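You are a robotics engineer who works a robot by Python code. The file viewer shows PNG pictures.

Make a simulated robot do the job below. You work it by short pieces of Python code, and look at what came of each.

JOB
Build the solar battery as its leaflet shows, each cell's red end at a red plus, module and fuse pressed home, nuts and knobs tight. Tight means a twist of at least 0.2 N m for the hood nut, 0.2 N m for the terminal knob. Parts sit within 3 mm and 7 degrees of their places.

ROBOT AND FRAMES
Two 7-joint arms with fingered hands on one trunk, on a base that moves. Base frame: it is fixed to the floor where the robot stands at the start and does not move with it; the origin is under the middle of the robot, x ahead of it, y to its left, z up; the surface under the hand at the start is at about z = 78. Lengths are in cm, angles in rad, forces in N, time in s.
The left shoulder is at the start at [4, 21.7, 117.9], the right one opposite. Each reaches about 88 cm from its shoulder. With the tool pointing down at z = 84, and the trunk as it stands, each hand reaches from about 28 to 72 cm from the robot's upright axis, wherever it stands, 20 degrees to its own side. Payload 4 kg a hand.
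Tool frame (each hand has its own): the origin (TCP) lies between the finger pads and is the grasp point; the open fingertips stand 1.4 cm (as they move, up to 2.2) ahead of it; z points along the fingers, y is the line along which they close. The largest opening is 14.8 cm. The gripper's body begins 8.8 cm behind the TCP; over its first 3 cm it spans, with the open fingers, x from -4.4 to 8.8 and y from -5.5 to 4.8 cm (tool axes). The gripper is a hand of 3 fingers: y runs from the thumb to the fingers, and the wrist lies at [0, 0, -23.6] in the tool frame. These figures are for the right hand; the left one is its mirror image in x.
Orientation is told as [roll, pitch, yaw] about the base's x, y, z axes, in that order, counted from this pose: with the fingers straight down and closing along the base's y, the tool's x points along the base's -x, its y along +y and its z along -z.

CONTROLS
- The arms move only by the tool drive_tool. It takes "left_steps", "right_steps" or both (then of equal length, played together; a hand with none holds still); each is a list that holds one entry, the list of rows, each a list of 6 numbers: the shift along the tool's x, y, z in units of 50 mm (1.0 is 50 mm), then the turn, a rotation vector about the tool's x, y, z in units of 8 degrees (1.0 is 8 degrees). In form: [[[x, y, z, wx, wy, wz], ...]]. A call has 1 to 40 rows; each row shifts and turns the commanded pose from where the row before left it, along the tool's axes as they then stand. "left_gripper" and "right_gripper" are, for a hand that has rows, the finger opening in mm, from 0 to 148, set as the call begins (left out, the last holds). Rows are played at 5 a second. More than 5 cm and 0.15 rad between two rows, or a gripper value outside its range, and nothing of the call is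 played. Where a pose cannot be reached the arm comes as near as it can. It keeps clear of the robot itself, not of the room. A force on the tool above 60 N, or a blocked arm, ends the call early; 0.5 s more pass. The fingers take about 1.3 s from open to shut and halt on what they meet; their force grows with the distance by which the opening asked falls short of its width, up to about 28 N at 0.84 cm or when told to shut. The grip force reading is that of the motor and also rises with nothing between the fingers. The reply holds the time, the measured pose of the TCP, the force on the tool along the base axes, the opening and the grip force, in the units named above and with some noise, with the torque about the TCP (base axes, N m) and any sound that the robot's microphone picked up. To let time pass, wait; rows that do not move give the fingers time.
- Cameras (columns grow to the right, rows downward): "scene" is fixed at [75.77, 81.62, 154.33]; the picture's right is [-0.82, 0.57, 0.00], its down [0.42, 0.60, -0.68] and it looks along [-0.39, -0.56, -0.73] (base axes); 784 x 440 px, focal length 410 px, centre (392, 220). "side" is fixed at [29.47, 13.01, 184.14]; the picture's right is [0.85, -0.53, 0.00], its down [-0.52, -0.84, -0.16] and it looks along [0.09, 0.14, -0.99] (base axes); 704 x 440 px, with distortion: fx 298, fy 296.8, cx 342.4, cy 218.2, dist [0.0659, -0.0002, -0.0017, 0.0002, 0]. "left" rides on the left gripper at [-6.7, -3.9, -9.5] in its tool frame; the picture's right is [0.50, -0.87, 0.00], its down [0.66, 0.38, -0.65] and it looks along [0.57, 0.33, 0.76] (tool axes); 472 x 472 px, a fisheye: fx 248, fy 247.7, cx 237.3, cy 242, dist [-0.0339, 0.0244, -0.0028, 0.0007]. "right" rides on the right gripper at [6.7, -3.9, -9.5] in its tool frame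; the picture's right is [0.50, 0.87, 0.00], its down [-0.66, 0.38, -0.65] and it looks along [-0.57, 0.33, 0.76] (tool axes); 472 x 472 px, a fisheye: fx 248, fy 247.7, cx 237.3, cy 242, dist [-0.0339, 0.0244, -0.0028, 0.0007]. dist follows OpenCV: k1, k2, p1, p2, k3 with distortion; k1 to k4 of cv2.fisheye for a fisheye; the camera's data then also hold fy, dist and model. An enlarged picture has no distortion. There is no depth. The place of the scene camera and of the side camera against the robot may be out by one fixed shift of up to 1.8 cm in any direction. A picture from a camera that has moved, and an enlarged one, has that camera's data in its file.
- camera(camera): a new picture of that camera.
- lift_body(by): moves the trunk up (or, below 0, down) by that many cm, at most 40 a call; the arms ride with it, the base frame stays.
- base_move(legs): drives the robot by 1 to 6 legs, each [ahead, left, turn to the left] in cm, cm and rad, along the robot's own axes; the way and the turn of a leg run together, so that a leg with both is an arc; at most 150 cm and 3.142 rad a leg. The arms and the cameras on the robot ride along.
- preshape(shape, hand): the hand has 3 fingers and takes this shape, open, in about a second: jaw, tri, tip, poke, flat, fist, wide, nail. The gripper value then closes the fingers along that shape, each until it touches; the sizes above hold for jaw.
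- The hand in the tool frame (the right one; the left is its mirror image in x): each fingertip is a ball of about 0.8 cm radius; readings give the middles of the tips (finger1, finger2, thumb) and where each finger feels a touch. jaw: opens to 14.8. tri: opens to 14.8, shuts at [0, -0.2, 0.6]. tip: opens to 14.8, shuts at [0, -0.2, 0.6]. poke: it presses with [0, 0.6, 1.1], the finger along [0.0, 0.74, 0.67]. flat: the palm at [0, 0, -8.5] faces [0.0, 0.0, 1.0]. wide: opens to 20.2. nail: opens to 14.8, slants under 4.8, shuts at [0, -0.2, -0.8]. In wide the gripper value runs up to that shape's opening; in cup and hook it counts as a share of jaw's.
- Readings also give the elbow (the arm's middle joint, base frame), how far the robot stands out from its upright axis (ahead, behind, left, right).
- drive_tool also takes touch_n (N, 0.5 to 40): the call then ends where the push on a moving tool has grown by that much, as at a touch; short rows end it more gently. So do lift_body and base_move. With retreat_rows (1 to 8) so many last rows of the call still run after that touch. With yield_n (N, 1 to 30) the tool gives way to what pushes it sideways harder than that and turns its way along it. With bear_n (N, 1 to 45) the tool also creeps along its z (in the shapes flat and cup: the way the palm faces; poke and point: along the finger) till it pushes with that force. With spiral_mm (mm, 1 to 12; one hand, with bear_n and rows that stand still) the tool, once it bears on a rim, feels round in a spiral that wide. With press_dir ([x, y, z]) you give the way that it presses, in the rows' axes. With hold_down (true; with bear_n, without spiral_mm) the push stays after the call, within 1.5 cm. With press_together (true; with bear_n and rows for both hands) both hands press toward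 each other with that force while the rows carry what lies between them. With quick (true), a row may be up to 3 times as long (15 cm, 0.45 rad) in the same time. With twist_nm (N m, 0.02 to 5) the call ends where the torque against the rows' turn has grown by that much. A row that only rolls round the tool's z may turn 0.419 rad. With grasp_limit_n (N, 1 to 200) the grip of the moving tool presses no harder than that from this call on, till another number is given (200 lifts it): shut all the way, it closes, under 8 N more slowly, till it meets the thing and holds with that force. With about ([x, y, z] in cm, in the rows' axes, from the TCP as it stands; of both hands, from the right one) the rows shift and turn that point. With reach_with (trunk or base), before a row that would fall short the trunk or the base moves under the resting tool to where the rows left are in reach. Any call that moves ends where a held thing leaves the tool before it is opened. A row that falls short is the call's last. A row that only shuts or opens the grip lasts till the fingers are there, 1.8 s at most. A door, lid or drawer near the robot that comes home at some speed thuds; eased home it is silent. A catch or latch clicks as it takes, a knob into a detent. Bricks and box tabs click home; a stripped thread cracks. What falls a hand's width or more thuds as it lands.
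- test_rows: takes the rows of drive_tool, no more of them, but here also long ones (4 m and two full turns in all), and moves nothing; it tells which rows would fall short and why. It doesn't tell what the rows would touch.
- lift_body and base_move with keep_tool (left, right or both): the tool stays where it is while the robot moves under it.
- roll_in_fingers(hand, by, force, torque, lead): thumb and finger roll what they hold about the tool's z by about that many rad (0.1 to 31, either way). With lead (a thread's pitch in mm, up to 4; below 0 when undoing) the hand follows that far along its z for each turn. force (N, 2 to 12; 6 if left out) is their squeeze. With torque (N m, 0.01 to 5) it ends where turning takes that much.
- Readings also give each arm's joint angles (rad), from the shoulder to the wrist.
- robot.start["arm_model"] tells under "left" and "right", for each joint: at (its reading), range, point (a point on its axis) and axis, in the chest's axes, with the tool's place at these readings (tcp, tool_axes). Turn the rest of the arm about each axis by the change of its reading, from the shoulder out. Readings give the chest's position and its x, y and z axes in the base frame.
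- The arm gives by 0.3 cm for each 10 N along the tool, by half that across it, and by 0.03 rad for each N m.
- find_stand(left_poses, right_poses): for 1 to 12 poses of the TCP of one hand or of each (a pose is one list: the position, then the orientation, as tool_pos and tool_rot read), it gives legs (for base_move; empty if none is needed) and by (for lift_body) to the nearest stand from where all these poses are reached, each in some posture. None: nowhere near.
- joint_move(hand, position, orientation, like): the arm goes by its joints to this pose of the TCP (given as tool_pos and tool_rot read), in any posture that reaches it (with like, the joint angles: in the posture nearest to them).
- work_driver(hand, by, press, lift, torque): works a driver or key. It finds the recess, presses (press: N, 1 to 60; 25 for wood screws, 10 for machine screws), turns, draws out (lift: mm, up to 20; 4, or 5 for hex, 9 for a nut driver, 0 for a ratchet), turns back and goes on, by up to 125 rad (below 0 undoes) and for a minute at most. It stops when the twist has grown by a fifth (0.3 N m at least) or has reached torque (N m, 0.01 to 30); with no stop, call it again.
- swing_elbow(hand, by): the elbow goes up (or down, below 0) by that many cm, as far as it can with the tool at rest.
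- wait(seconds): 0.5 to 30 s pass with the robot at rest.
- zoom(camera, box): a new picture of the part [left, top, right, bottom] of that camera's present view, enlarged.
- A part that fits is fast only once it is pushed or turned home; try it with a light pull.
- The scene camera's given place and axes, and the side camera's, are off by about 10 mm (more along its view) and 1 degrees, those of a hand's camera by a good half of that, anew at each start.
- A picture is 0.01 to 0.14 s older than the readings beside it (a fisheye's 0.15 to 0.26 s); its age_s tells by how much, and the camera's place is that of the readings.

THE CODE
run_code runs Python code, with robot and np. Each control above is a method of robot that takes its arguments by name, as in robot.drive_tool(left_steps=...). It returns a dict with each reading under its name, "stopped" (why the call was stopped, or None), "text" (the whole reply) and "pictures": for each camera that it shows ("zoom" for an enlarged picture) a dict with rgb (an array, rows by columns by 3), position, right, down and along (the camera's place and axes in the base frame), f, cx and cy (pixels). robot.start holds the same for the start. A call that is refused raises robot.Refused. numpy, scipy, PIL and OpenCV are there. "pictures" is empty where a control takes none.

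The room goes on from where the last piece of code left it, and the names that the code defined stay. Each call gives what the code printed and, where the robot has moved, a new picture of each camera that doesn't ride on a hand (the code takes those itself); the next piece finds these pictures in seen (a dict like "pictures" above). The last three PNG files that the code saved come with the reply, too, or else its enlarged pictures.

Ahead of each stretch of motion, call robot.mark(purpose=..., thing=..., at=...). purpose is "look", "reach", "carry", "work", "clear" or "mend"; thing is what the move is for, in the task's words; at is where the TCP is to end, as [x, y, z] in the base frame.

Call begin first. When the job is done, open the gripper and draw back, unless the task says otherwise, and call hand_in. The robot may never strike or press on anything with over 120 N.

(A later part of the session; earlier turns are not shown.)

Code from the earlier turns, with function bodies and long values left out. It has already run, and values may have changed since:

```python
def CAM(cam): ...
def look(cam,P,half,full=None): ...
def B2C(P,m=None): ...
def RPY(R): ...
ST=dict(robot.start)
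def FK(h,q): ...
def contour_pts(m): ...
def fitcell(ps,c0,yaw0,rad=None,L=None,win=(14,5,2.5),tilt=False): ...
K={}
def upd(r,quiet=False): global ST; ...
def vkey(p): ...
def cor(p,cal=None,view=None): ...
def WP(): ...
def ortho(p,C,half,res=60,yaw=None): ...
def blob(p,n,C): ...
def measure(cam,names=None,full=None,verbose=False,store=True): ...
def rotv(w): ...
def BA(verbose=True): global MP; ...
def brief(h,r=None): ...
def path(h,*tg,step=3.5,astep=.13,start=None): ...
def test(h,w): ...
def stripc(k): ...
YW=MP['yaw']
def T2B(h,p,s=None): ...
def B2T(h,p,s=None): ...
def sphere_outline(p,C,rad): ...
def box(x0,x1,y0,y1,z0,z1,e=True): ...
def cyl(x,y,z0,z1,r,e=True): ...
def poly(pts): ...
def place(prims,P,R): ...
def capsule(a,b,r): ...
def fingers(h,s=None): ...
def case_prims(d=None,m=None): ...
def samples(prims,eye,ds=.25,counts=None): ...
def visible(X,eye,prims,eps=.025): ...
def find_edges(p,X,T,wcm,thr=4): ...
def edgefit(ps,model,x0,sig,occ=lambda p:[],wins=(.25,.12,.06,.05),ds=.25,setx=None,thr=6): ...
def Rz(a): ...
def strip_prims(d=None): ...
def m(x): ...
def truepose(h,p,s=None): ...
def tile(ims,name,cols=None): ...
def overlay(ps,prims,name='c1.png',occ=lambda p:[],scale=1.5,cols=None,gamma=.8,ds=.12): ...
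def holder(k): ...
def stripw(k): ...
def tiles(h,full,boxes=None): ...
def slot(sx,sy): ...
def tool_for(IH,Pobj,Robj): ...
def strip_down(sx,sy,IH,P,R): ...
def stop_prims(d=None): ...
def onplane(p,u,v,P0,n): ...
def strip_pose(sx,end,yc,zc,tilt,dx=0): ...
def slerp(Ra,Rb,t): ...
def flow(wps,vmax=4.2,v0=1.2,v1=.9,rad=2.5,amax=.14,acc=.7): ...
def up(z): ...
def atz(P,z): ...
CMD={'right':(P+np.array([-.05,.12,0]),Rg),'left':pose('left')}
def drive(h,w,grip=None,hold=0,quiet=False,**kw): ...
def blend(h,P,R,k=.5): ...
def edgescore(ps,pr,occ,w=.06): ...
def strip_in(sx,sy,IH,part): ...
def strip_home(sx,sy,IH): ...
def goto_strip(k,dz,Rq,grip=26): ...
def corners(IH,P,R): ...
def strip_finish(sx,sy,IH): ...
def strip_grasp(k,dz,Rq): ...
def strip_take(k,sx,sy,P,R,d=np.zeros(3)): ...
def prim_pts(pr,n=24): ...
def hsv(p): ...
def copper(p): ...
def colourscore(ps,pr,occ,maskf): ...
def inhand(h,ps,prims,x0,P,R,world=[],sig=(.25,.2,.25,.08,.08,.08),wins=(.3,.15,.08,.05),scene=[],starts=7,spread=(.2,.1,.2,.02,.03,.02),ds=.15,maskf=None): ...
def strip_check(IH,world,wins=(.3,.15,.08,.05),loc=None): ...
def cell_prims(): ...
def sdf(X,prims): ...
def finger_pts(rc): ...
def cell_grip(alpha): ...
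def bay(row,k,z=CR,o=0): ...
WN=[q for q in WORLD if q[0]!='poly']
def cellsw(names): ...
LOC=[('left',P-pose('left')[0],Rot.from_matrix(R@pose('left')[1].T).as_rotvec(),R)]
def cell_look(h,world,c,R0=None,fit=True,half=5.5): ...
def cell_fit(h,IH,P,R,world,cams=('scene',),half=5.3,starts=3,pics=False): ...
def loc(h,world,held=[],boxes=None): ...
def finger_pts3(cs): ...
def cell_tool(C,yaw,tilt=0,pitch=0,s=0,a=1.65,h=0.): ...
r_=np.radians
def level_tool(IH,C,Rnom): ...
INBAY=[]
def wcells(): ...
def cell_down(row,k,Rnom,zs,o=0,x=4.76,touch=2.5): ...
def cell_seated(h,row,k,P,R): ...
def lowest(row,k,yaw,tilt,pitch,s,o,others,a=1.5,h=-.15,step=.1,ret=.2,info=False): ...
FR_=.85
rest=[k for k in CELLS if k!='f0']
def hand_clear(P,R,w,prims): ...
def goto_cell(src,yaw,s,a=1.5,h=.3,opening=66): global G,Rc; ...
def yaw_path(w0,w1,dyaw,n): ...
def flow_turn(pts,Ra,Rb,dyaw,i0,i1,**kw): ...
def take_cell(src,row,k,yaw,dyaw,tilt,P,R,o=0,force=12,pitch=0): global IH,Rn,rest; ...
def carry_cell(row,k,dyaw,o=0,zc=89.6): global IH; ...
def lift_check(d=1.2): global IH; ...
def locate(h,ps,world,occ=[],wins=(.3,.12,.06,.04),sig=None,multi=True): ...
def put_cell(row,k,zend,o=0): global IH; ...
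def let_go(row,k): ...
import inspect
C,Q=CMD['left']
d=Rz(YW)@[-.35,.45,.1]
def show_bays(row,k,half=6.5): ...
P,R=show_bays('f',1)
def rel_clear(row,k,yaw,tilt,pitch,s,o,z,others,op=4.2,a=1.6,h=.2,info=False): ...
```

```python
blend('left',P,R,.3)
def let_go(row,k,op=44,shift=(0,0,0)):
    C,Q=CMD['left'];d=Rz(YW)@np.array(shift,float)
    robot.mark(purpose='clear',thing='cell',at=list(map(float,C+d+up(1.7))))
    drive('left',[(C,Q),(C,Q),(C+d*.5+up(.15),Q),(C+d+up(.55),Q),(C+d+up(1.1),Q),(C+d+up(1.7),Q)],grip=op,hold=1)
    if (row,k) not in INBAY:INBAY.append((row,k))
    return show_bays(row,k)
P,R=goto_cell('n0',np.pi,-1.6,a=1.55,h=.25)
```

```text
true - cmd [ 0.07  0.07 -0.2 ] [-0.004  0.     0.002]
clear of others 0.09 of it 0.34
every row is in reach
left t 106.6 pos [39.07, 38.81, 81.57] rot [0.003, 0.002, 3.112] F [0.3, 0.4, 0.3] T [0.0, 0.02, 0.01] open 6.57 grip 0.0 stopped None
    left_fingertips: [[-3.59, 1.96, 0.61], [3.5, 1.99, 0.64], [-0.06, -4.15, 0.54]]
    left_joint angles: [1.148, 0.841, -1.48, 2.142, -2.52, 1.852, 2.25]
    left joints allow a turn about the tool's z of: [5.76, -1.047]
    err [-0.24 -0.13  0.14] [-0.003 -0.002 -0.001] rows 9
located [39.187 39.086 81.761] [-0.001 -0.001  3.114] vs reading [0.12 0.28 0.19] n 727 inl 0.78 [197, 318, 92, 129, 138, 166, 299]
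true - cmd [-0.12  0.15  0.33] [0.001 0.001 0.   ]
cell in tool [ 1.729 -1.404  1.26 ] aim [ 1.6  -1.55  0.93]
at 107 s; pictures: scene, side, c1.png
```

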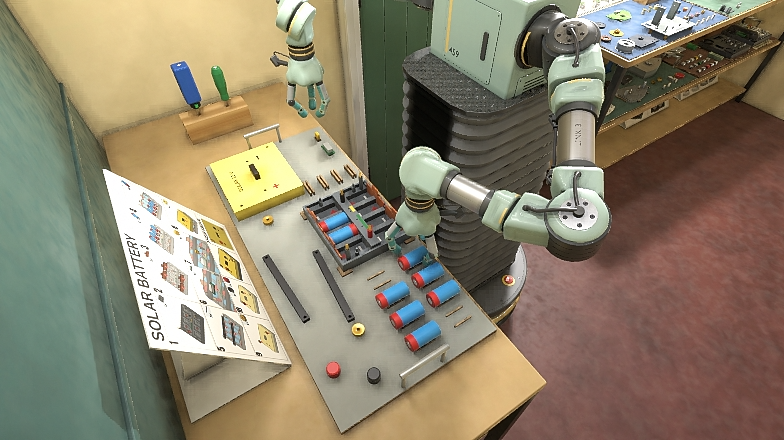

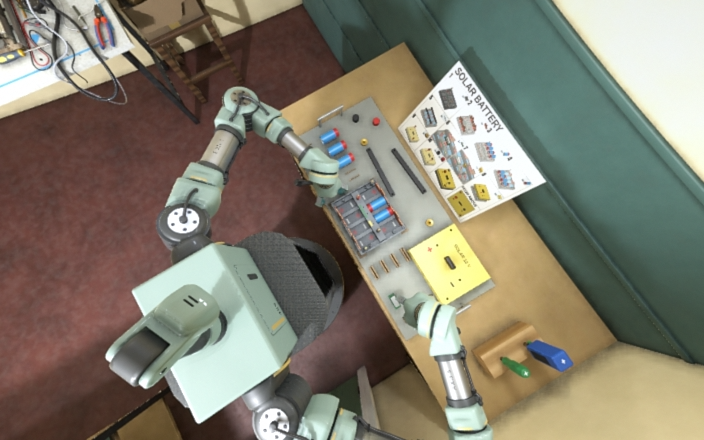

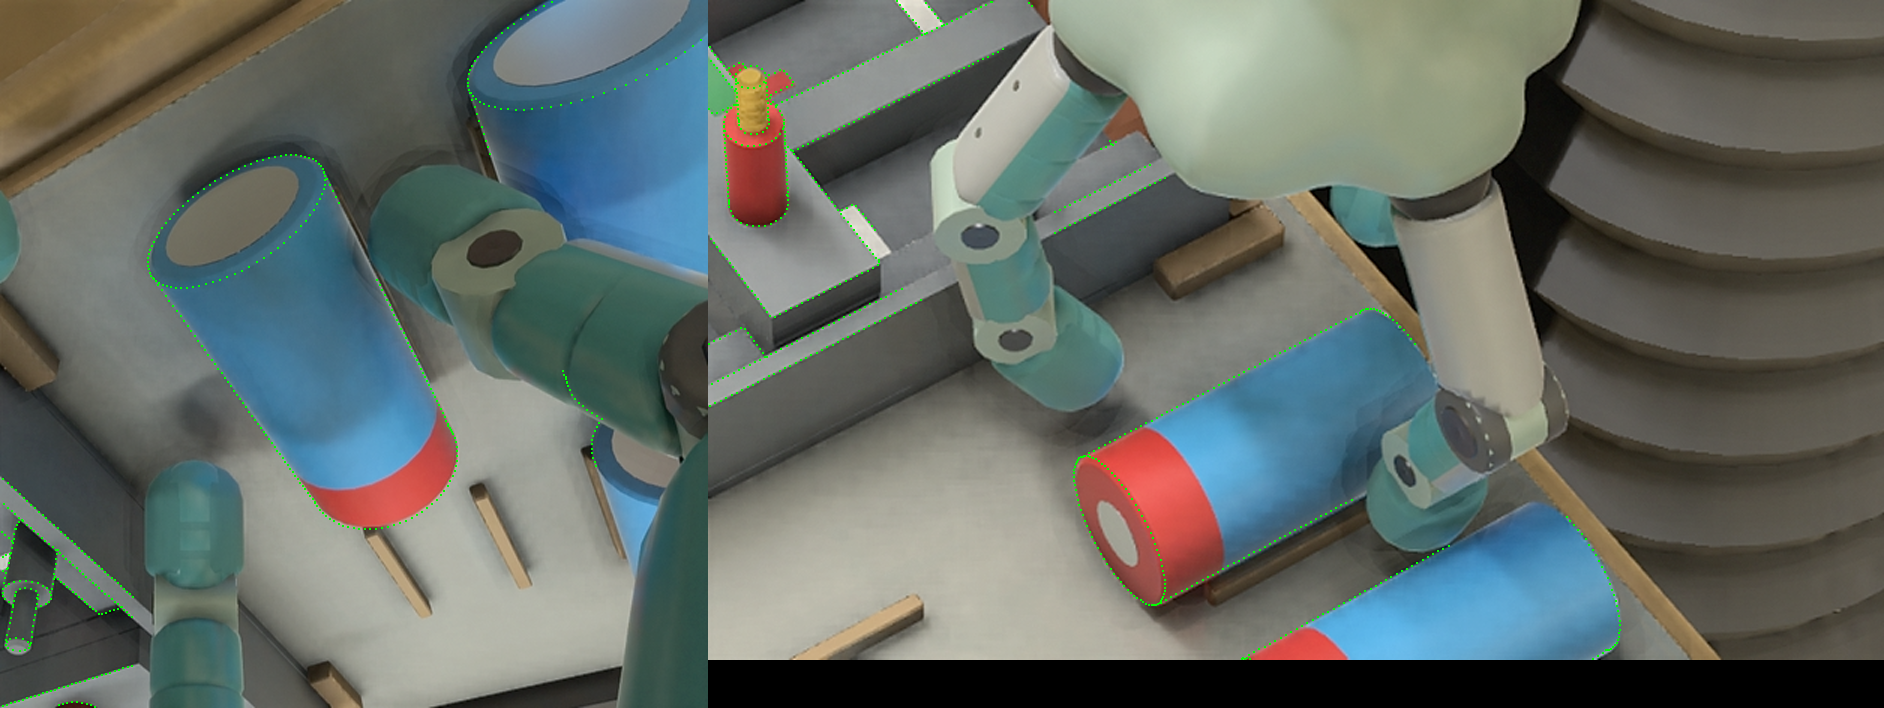

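```python
CMD['left']=(CMD['left'][0]+up(.1),CMD['left'][1])
ok=take_cell('n0','f',0,np.pi,0,8,P,R,force=18,pitch=10)
if ok:
    robot.mark(purpose='carry',thing='cell',at=list(map(float,bay('f',0,4.2))))
    print(lift_check())
```

```text
left t 110.4 pos [39.03, 38.63, 81.25] rot [0.003, 0.0, 3.114] F [0.7, 1.2, -0.6] T [0.01, 0.01, 0.01] open 3.23 grip 17.8 stopped None
    left_mean force: [0.08, 0.24, 0.23]
    left_fingertips: [[-0.54, 0.4, 0.43], [0.44, 0.44, 0.47], [-0.07, -3.76, 0.51]]
    left_touch: [-, -, [-0.03, -3.29, 0.51]]
    left_joint angles: [1.141, 0.838, -1.48, 2.135, -2.524, 1.848, 2.251]
    left joints allow a turn about the tool's z of: [5.76, -1.047]
located [39.168 39.03  81.177] [-0.002 -0.002  3.114] vs reading [ 0.14  0.4  -0.07] n 409 inl 0.83 [83, 187, 53, 69, 69, 70, 102]
in hand [ 1.698 -1.457  0.676] deg [-0.   -0.29 -0.22] n 282 scores [1.68, 1.65, 1.65, 1.64, 1.63, 1.22] sd [0.006 0.005 0.008] [0.06 0.17 0.1 ]
cell in case [-5.86 16.5   1.14] yaw 0.3 pitch -0.4
left t 111.7 pos [39.2, 38.62, 82.43] rot [0.003, 0.0, 3.114] F [0.1, 0.6, -1.9] T [-0.05, 0.0, 0.03] open 3.23 grip 18.5 stopped None
    left_mean force: [-0.4, 0.26, -1.29]
    left_fingertips: [[-0.54, 0.4, 0.43], [0.44, 0.44, 0.47], [-0.07, -3.76, 0.51]]
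    left_touch: [-, -, [0.03, -3.27, 0.5]]
    left_joint angles: [1.164, 0.84, -1.471, 2.149, -2.508, 1.871, 2.248]
    left joints allow a turn about the tool's z of: [5.76, -1.047]
    err [-0.11 -0.32 -0.2 ] [-0.003  0.     0.001] rows 5
located [39.399 38.882 82.367] [ 0.    -0.003  3.115] vs reading [ 0.2   0.26 -0.06] n 500 inl 0.76 [171, 230, 73, 119, 170, 91, 133]
in hand [ 1.487 -1.588  0.752] deg [ 0.   -2.92  1.18] n 281 scores [1.69, 1.69, 1.53, 1.53, 1.51, 1.22] sd [0.006 0.005 0.009] [0.06 0.15 0.11]
cell in case [-5.84 16.49  2.25] yaw -0.9 pitch -3.4
slip 0.08
True
at 112 s; pictures: scene, side, c1.png
```

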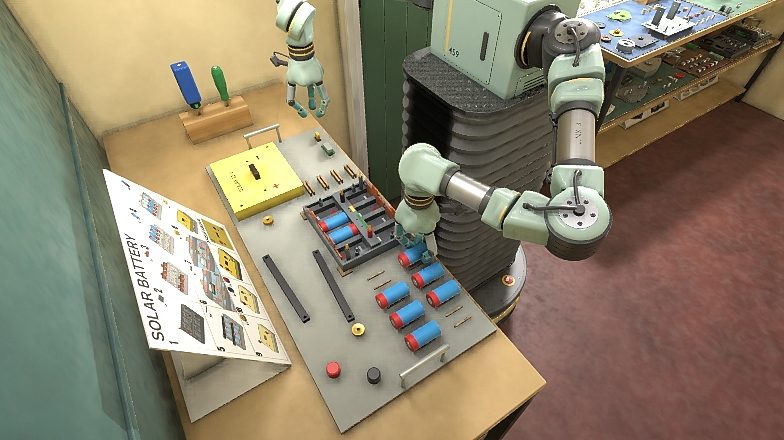

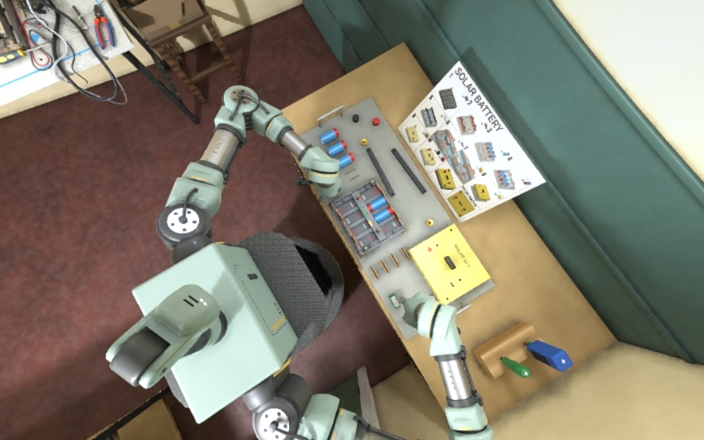

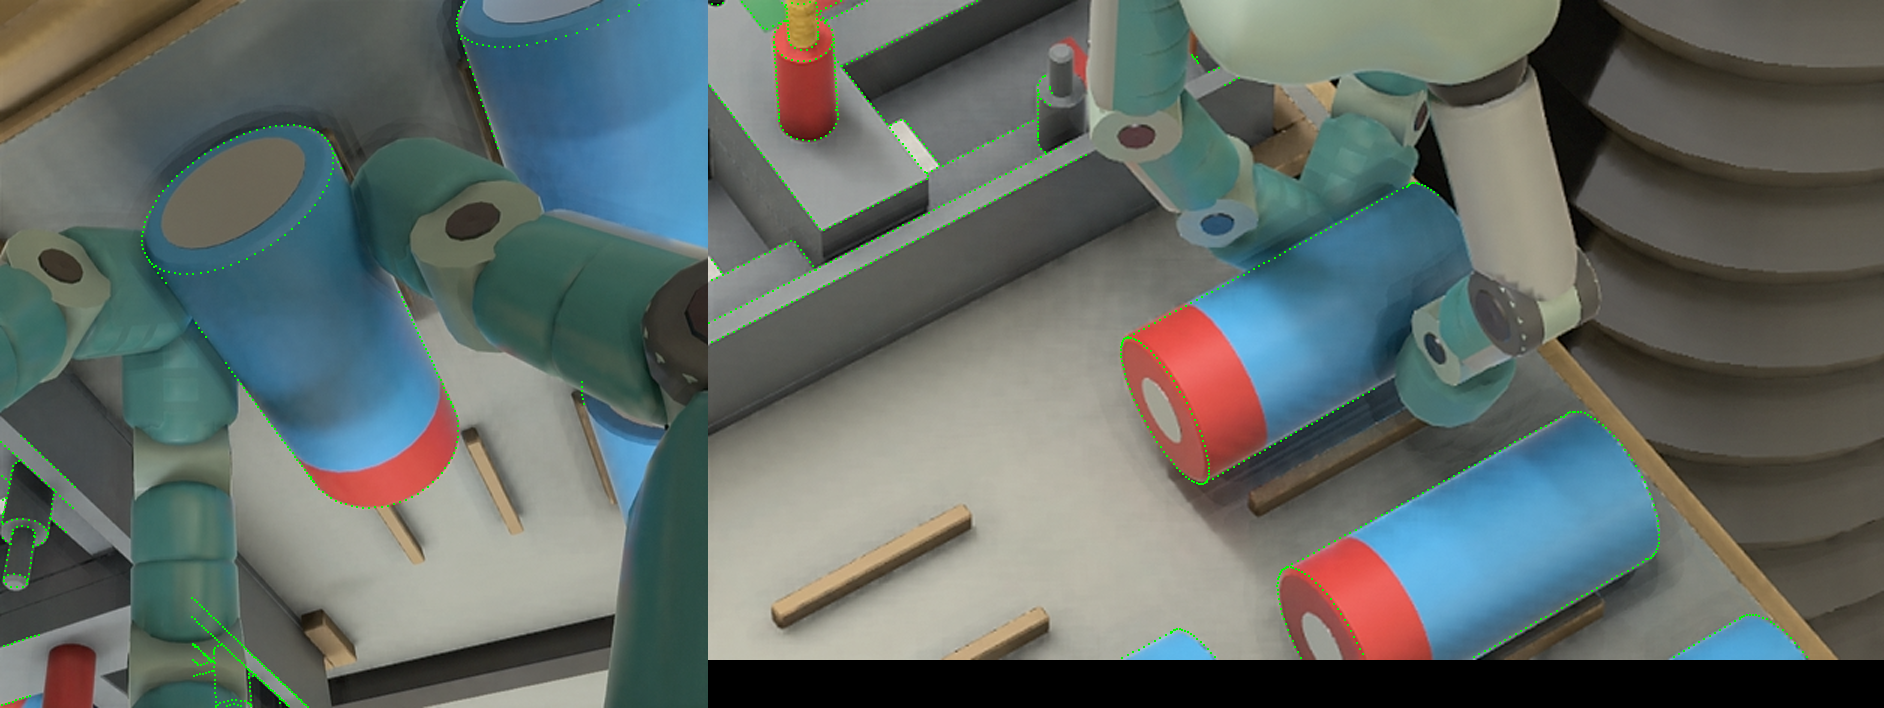

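```python
carry_cell('f',0,0,o=-.25)
P,R=truepose('left',CAM('left')) if False else LOC[-1][4],LOC[-1][3]
print(RPY(R))
```

```text
every row is in reach
left t 114.0 pos [49.41, 28.56, 86.51] rot [0.143, 0.056, 3.132] F [-0.3, 0.3, -2.4] T [-0.01, 0.02, -0.02] open 3.23 grip 17.9 stopped None
    left_mean force: [0.29, 0.0, -1.78]
    left_fingertips: [[-0.54, 0.4, 0.43], [0.44, 0.44, 0.47], [-0.07, -3.76, 0.51]]
    left_touch: [-, -, [-0.05, -3.27, 0.51]]
    left_joint angles: [1.255, 0.572, -1.372, 1.808, -2.395, 1.813, 2.19]
    left joints allow a turn about the tool's z of: [5.411, -1.222]
    err [-0.31 -0.3  -0.34] [-0.001 -0.003 -0.006] rows 11
located [49.632 28.738 86.793] [0.141 0.054 3.132] vs reading [0.22 0.18 0.28] n 2836 inl 0.78 [1215, 1327, 410, 1315, 509, 957, 730]
in hand [ 1.614 -1.643  0.756] deg [-0.    1.08  0.19] n 230 scores [1.44, 1.43, 1.43, 1.43, 1.43, 1.43] sd [0.006 0.006 0.01 ] [0.06 0.19 0.13]
cell in case [4.81 6.59 6.54] yaw -0.4 pitch 1.1
true - cmd [-0.08 -0.12 -0.05] [ 0.002 -0.001 -0.006]
[0.141 0.054 3.132]
at 114 s; pictures: scene, side, c1.png
```

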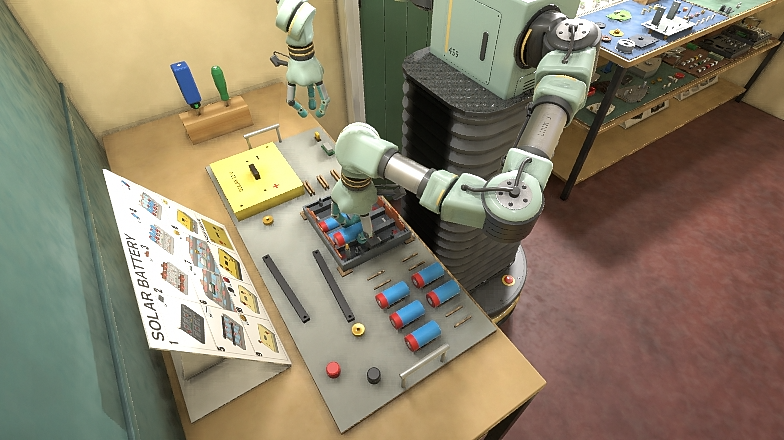

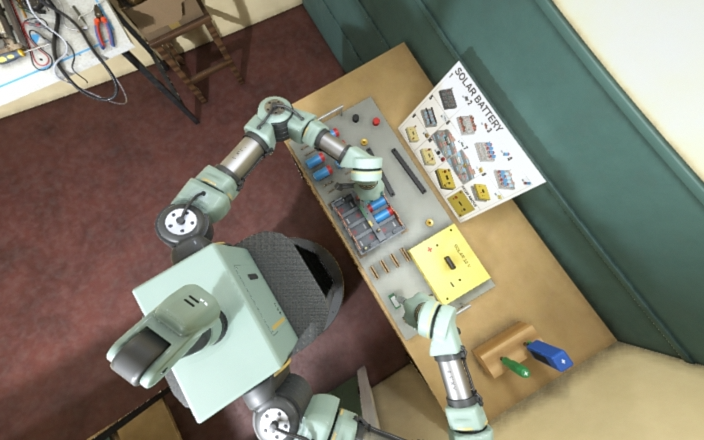

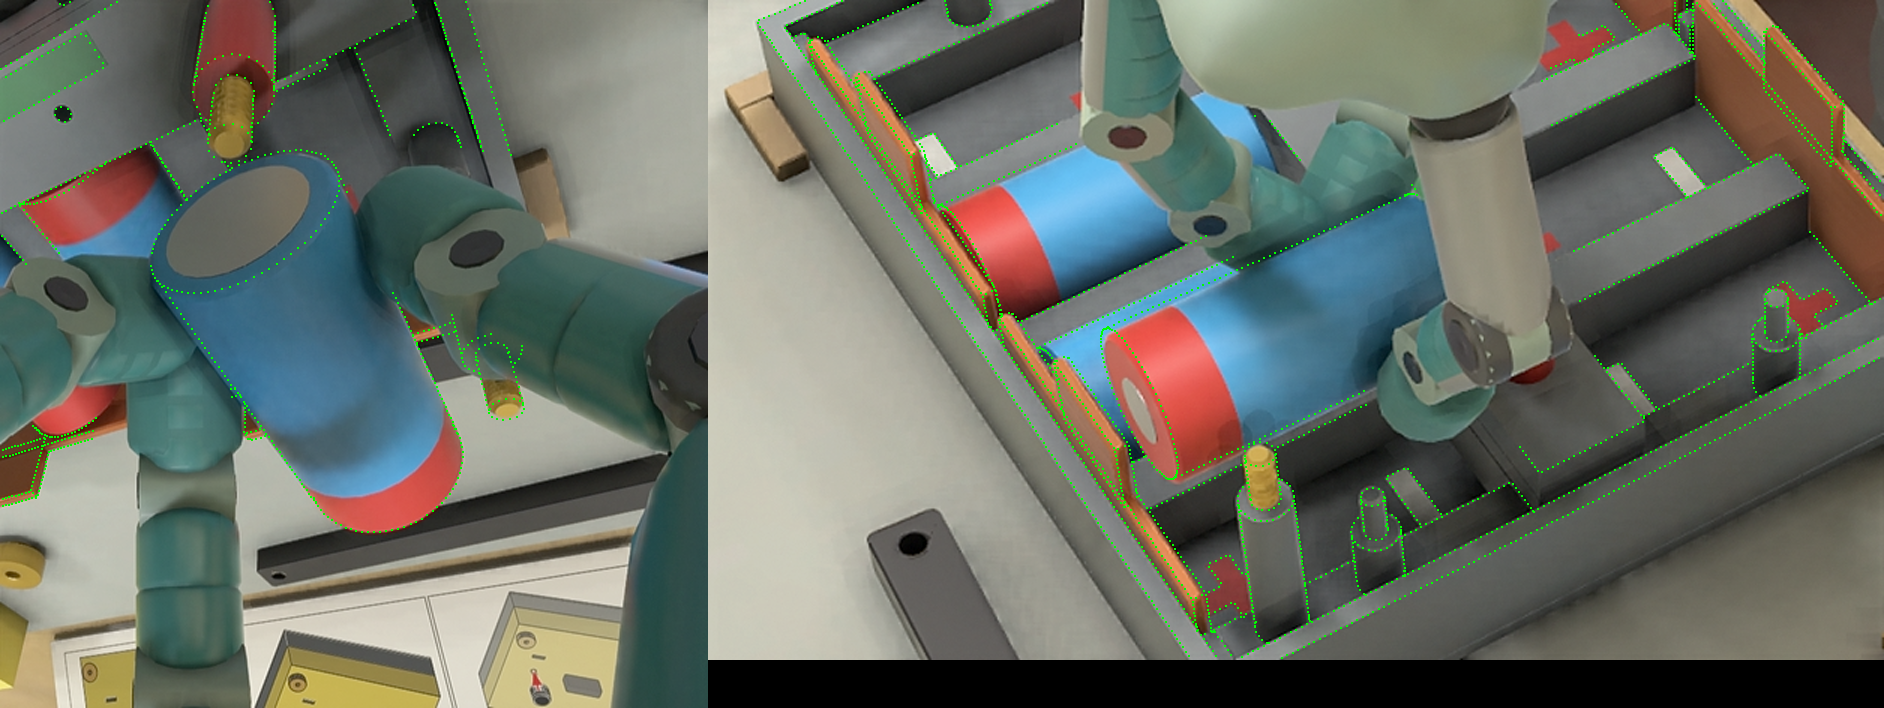

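```python
ok=put_cell('f',0,3.2,o=-.25);print(ok)
P,R=LOC[-1][4],LOC[-1][3]
for t in ST['left_fingertips']:print(B2C(P+R@np.array(t)).round(2))
```

```text
left t 115.8 pos [49.42, 28.35, 83.42] rot [0.145, 0.032, 3.14] F [-0.1, -0.5, -1.7] T [0.03, 0.0, 0.01] open 3.23 grip 18.2 stopped None
    left_fingertips: [[-0.54, 0.4, 0.43], [0.44, 0.44, 0.47], [-0.07, -3.76, 0.51]]
    left_touch: [-, -, [-0.04, -3.34, 0.51]]
    left_joint angles: [1.196, 0.557, -1.381, 1.754, -2.407, 1.765, 2.18]
    left joints allow a turn about the tool's z of: [5.411, -1.222]
    err [-0.19 -0.45 -0.06] [-0.003  0.002  0.002] rows 6
located [49.703 28.498 83.702] [0.143 0.033 3.14 ] vs reading [0.28 0.15 0.28] n 2277 inl 0.78 [487, 1011, 297, 1053, 404, 504, 580]
in hand [ 1.535 -1.788  0.846] deg [ 0.   -1.49 -0.28] n 196 scores [1.47, 1.43, 1.41, 1.16, 1.15, 1.12] sd [0.013 0.006 0.014] [0.06 0.2  0.11]
cell in case [4.78 6.49 3.3 ] yaw 0.1 pitch -1.6
true - cmd [ 0.1  -0.3   0.22] [-0.001  0.001  0.001]
off [ 0.02 -0.17  0.1 ]
True
[2.74 4.33 3.96]
[3.72 4.31 3.96]
[3.13 8.45 3.3 ]
at 116 s; pictures: scene, side, c1.png
```

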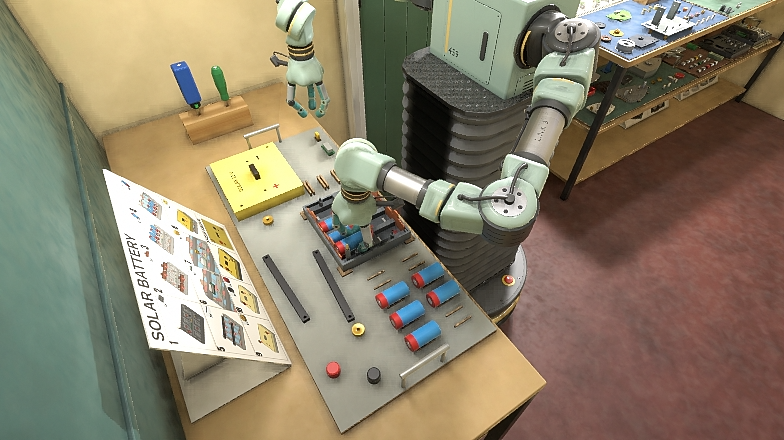

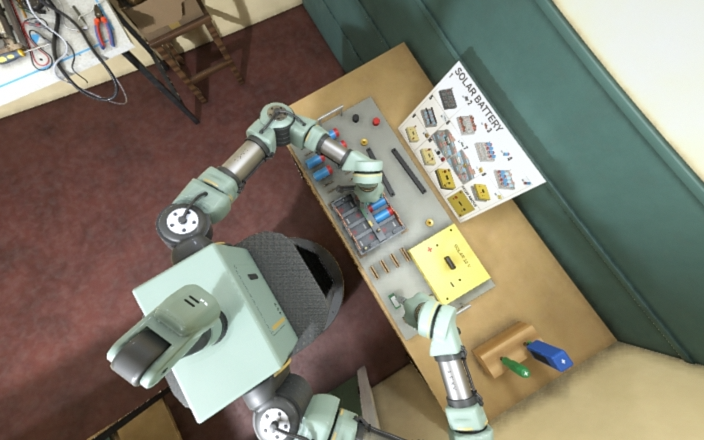

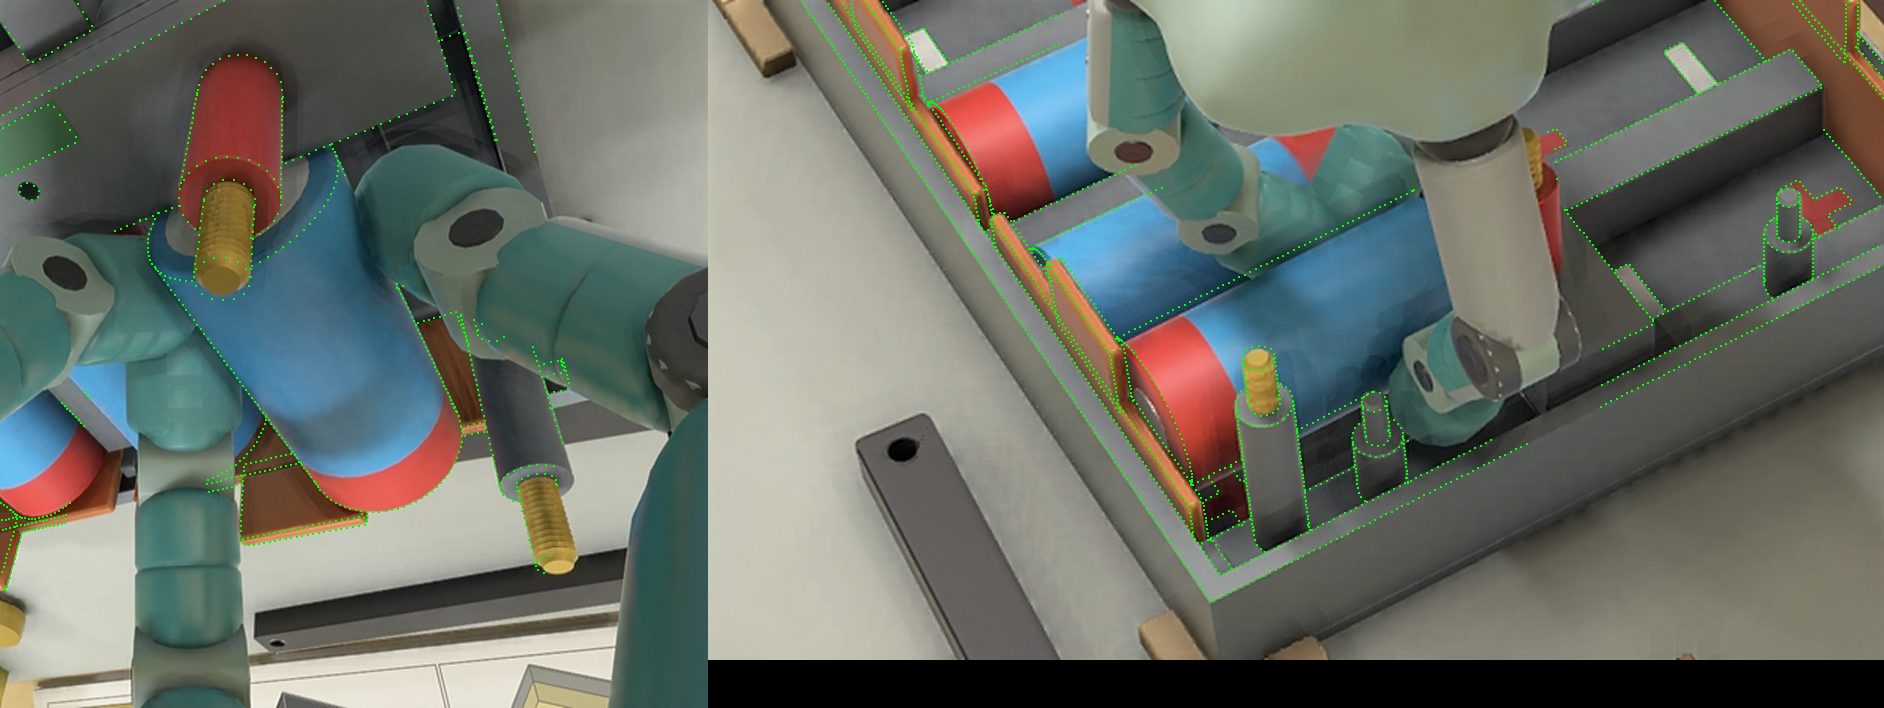

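```python
def let_go(row,k,op=48,shift=(0,0,0)):
    C,Q=CMD['left'];d=Rz(YW)@np.array(shift,float)
    robot.mark(purpose='clear',thing='cell',at=list(map(float,C+d+up(1.7))))
    drive('left',[(C,Q),(C+d*.7,Q),(C+d+up(.2),Q),(C+d+up(.6),Q),(C+d+up(1.1),Q),(C+d+up(1.7),Q)],grip=op,hold=1)
    if (row,k) not in INBAY:INBAY.append((row,k))
    return show_bays(row,k)
P,R=let_go('f',0,48,(0,.35,0))
```

```text
left t 117.5 pos [49.46, 28.95, 85.0] rot [0.145, 0.033, 3.14] F [0.3, -0.3, -0.5] T [-0.01, 0.05, -0.01] open 4.92 grip 0.0 stopped None
    left_fingertips: [[-2.67, 1.47, 0.61], [2.66, 1.6, 0.61], [-0.02, -3.21, 0.56]]
    left_joint angles: [1.225, 0.572, -1.374, 1.777, -2.389, 1.794, 2.175]
    left joints allow a turn about the tool's z of: [5.411, -1.222]
    err [-0.22  0.01 -0.34] [-0.002  0.     0.001] rows 6
located [49.714 29.231 85.011] [0.143 0.033 3.139] vs reading [0.25 0.28 0.01] n 2581 inl 0.77 [503, 1187, 434, 594, 611, 517, 650]
at 118 s; pictures: scene, side, c1.png
```

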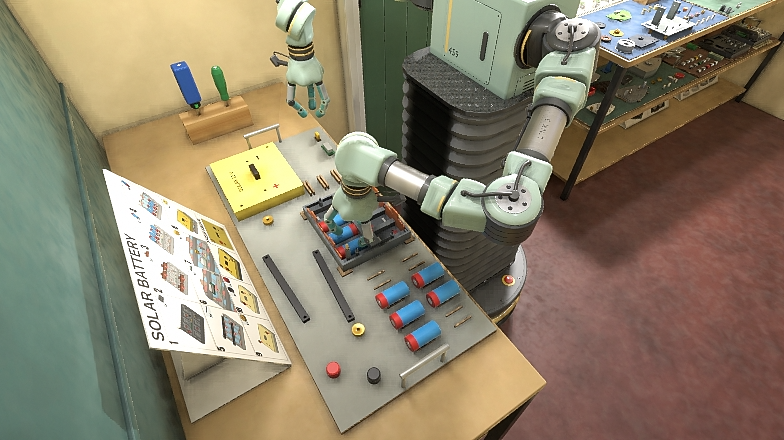

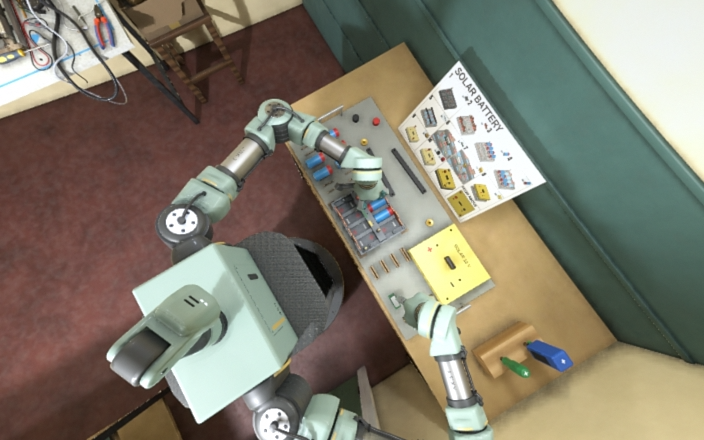

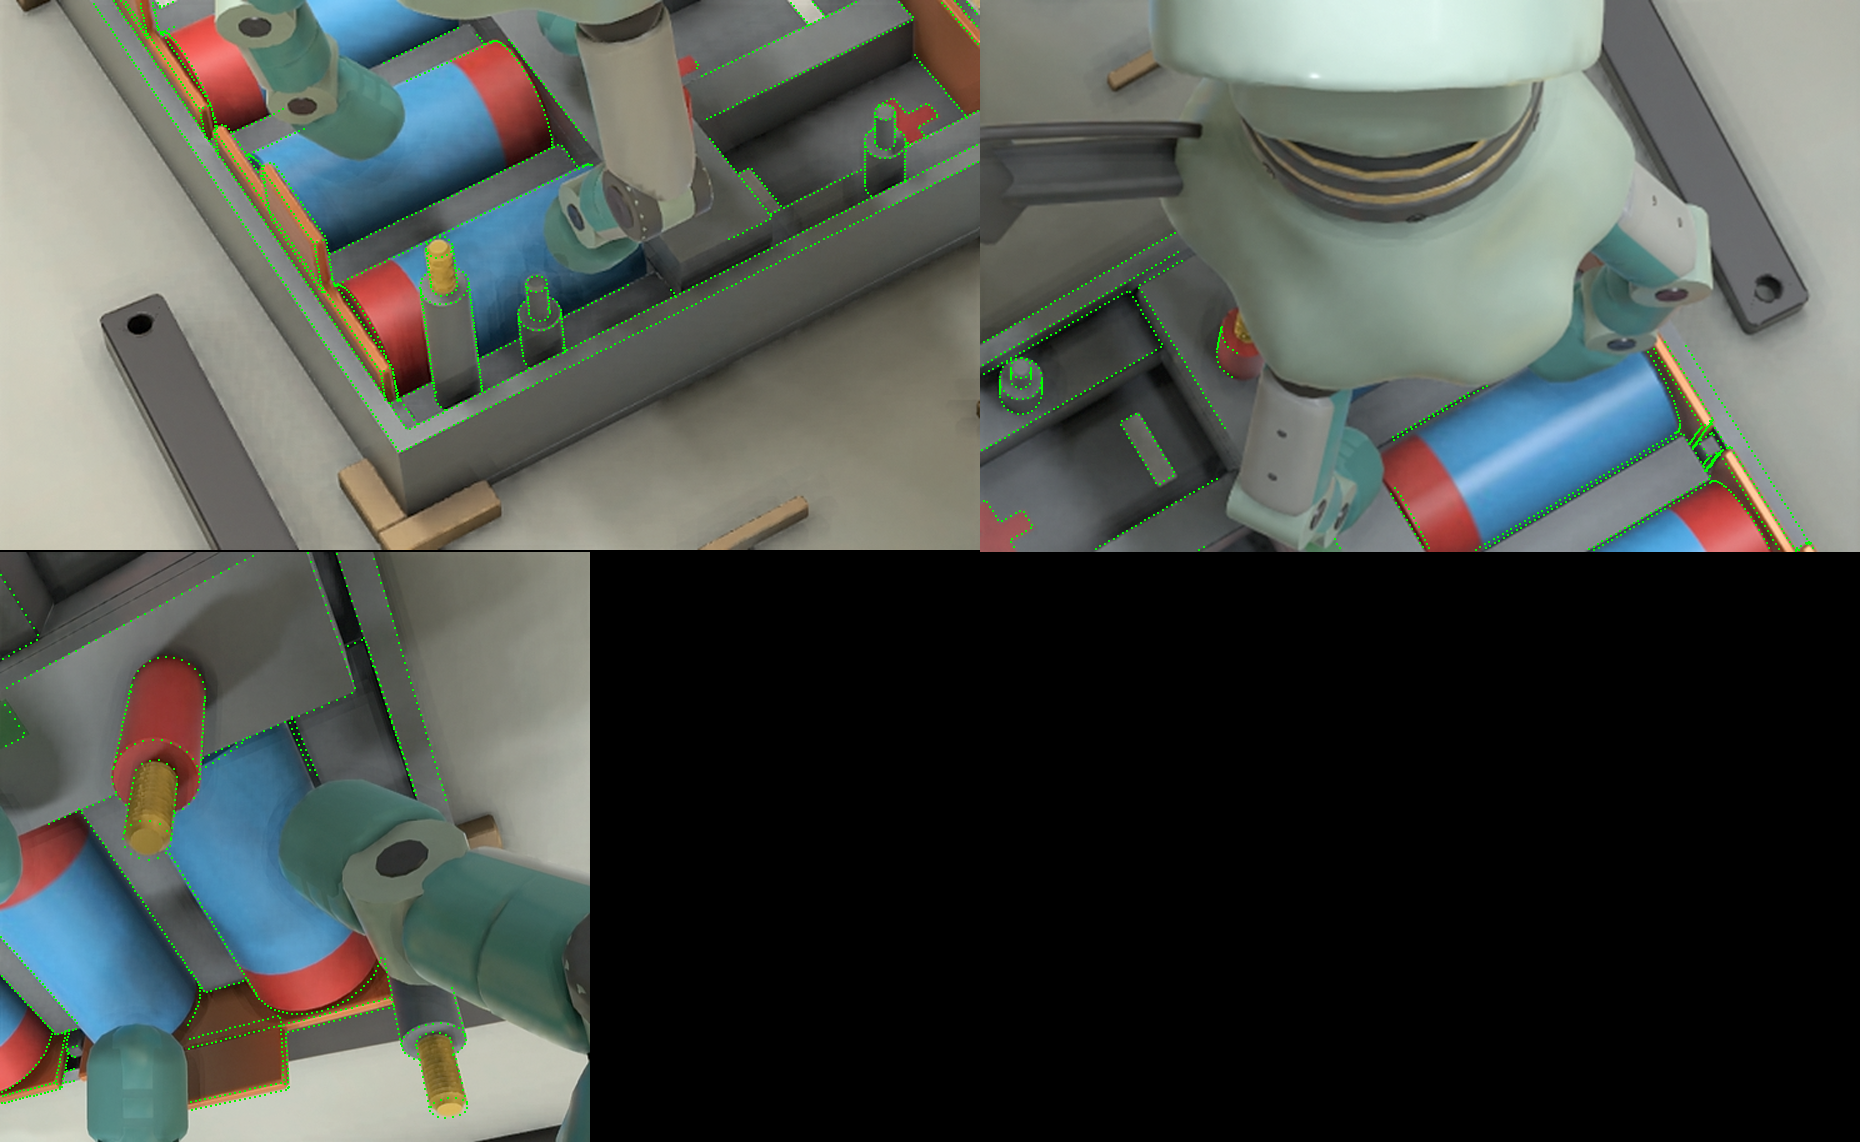

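```python
print([lowest('f',3,0,r_(8),r_(p),-1.6,.25,[('f',2)],1.6,.2) for p in(-3,0,5)],rel_clear('f',3,0,r_(8),0,-1.6,.25,3.25,[('f',2)],4.8,info=True))
blend('left',P,R,.3)
P,R=goto_cell('f1',np.pi,1.6,a=1.55,h=.15)
```

```text
held 0.27 [ 3.2 -8.9  3.1] [ 4.7 -9.3  2.3]
asym -0.15 [ 3.2 -9.7  3. ] [ -0.  -10.4   1. ]
sym -0.32 [ 3.2 -8.3  3.2] [ 4.8 -6.9  1.6]
[1.54, 1.44, 1.34] [0.27, -0.15, -0.32]
true - cmd [ 0.03  0.29 -0.33] [-0.     0.001 -0.   ]
clear of others 0.07 of it 0.33
every row is in reach
left t 120.5 pos [51.75, 44.05, 81.19] rot [0.002, 0.006, 3.114] F [0.7, 0.0, 0.2] T [0.03, 0.01, 0.05] open 6.66 grip 0.1 stopped None
    left_fingertips: [[-3.46, 2.05, 0.57], [3.51, 2.02, 0.62], [0.06, -4.13, 0.62]]
    left_joint angles: [1.229, 0.773, -1.457, 1.621, -2.361, 1.742, 1.859]
    left joints allow a turn about the tool's z of: [5.061, -1.396]
    err [-0.11 -0.05 -0.14] [-0.002 -0.006  0.001] rows 8
located [51.988 44.328 81.331] [-0.004  0.003  3.113] vs reading [0.24 0.28 0.14] n 950 inl 0.73 [347, 419, 121, 196, 211, 231, 251]
true - cmd [0.13 0.22 0.  ] [ 0.004 -0.004 -0.   ]
cell in tool [-1.725 -1.318  0.831] aim [-1.6  -1.55  0.83]
at 120 s; pictures: scene, side, c1.png
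```

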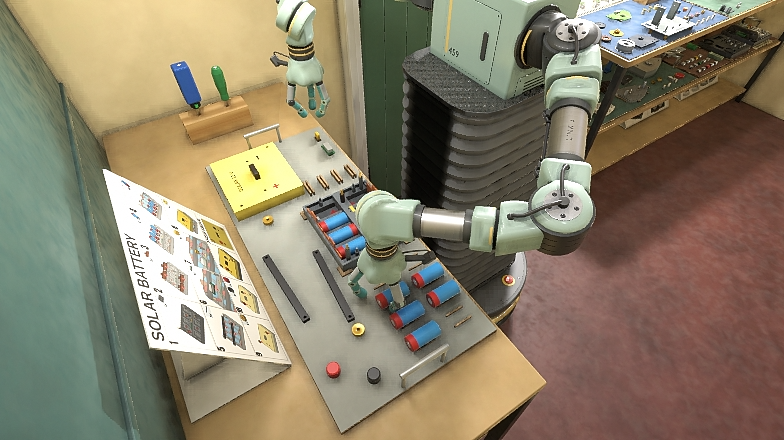

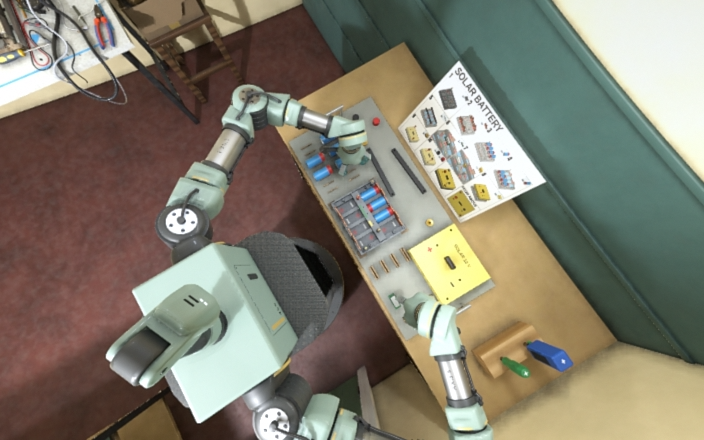

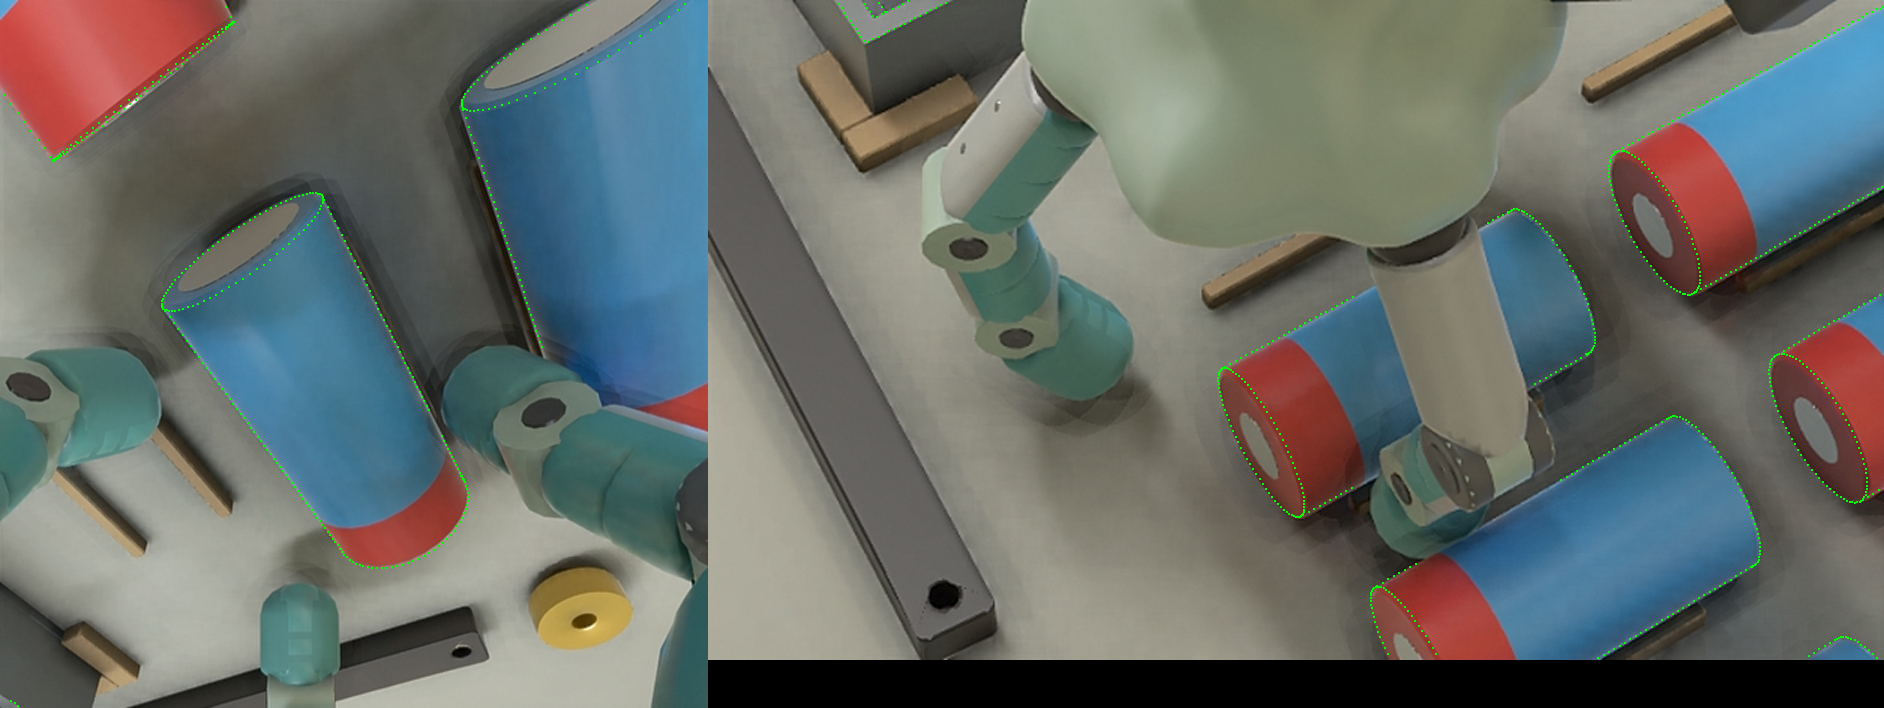

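```python
K['f1_nut']=look('left',np.array([60.3,48.2,79.6]),3);K['f1_b0L']=look('left',np.array([60,45,79.9]),3)
ok=take_cell('f1','f',3,0,-np.pi,8,P,R,force=18)
if ok:
    robot.mark(purpose='carry',thing='cell',at=list(map(float,bay('f',3,4.2))))
    if lift_check():carry_cell('f',3,-np.pi,o=.2)
```

```text
left t 123.5 pos [51.71, 43.72, 81.18] rot [0.004, 0.006, 3.114] F [0.1, -0.1, 0.5] T [-0.03, 0.03, -0.01] open 3.2 grip 18.0 stopped None
    left_mean force: [0.2, 0.44, 0.01]
    left_fingertips: [[-0.54, 0.39, 0.56], [0.61, 0.42, 0.47], [0.01, -3.85, 0.5]]
    left_touch: [-, -, [0.02, -3.32, 0.5]]
    left_joint angles: [1.227, 0.771, -1.457, 1.627, -2.363, 1.744, 1.864]
    left joints allow a turn about the tool's z of: [5.061, -1.396]
located [51.995 44.018 81.256] [0.002 0.009 3.114] vs reading [0.29 0.3  0.08] n 679 inl 0.76 [270, 314, 80, 175, 181, 184, 178]
in hand [-1.763 -1.659  0.828] deg [ 0.    0.81 -0.19] n 271 scores [1.74, 1.69, 1.69, 1.69, 1.67, 1.11] sd [0.004 0.005 0.01 ] [0.06 0.18 0.12]
cell in case [ 3.37 22.03  1.05] yaw 0.2 pitch 1.3
left t 124.8 pos [51.51, 43.81, 82.29] rot [0.004, 0.006, 3.114] F [0.6, 0.9, -1.6] T [-0.01, -0.03, -0.01] open 3.15 grip 18.0 stopped None
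    left_mean force: [0.06, -0.11, -1.31]
    left_fingertips: [[-0.5, 0.35, 0.49], [0.56, 0.31, 0.51], [0.01, -3.81, 0.6]]
    left_touch: [-, -, [-0.01, -3.31, 0.45]]
    left_joint angles: [1.248, 0.778, -1.456, 1.646, -2.358, 1.765, 1.864]
    left joints allow a turn about the tool's z of: [5.061, -1.396]
    err [-0.35 -0.29 -0.24] [-0.004 -0.006  0.001] rows 5
located [51.835 43.884 82.017] [0.003 0.004 3.113] vs reading [ 0.32  0.07 -0.27] n 592 inl 0.72 [142, 225, 78, 191, 212, 227, 161]
in hand [-1.704 -1.572  0.74 ] deg [-0.    1.96 -0.4 ] n 221 scores [1.64, 1.64, 1.64, 1.64, 1.54, 1.39] sd [0.005 0.006 0.011] [0.06 0.19 0.13]
cell in case [ 3.27 21.81  1.91] yaw 0.6 pitch 3.0
slip -0.09
every row is in reach
left t 131.4 pos [48.84, 18.18, 86.81] rot [0.137, -0.046, -0.043] F [0.1, -0.8, -2.0] T [0.03, 0.01, 0.01] open 3.15 grip 18.2 stopped None
    left_mean force: [0.13, -0.25, -1.22]
    left_fingertips: [[-0.5, 0.35, 0.49], [0.56, 0.31, 0.51], [0.01, -3.81, 0.6]]
    left_touch: [-, -, [0.06, -3.32, 0.47]]
    left_joint angles: [1.637, 0.112, -1.922, 1.569, -2.059, 1.618, -0.639]
    left joints allow a turn about the tool's z of: [2.443, -4.014]
    err [-0.38 -0.3  -0.02] [-0.003  0.001  0.002] rows 30
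located [48.949 18.129 86.818] [ 0.133 -0.045 -0.042] vs reading [ 0.11 -0.05  0.01] n 1898 inl 0.62 [724, 563, 689, 421, 719, 571, 763]
in hand [-1.569 -1.61   0.796] deg [0.   0.69 0.33] n 242 scores [1.59, 1.59, 1.58, 1.58, 1.58, 1.47] sd [0.006 0.007 0.01 ] [0.06 0.17 0.15]
cell in case [ 4.37 -7.1   6.53] yaw -0.1 pitch -0.8
true - cmd [-0.27 -0.35 -0.01] [-0.007  0.001  0.003]
at 131 s; pictures: scene, side, c1.png
```

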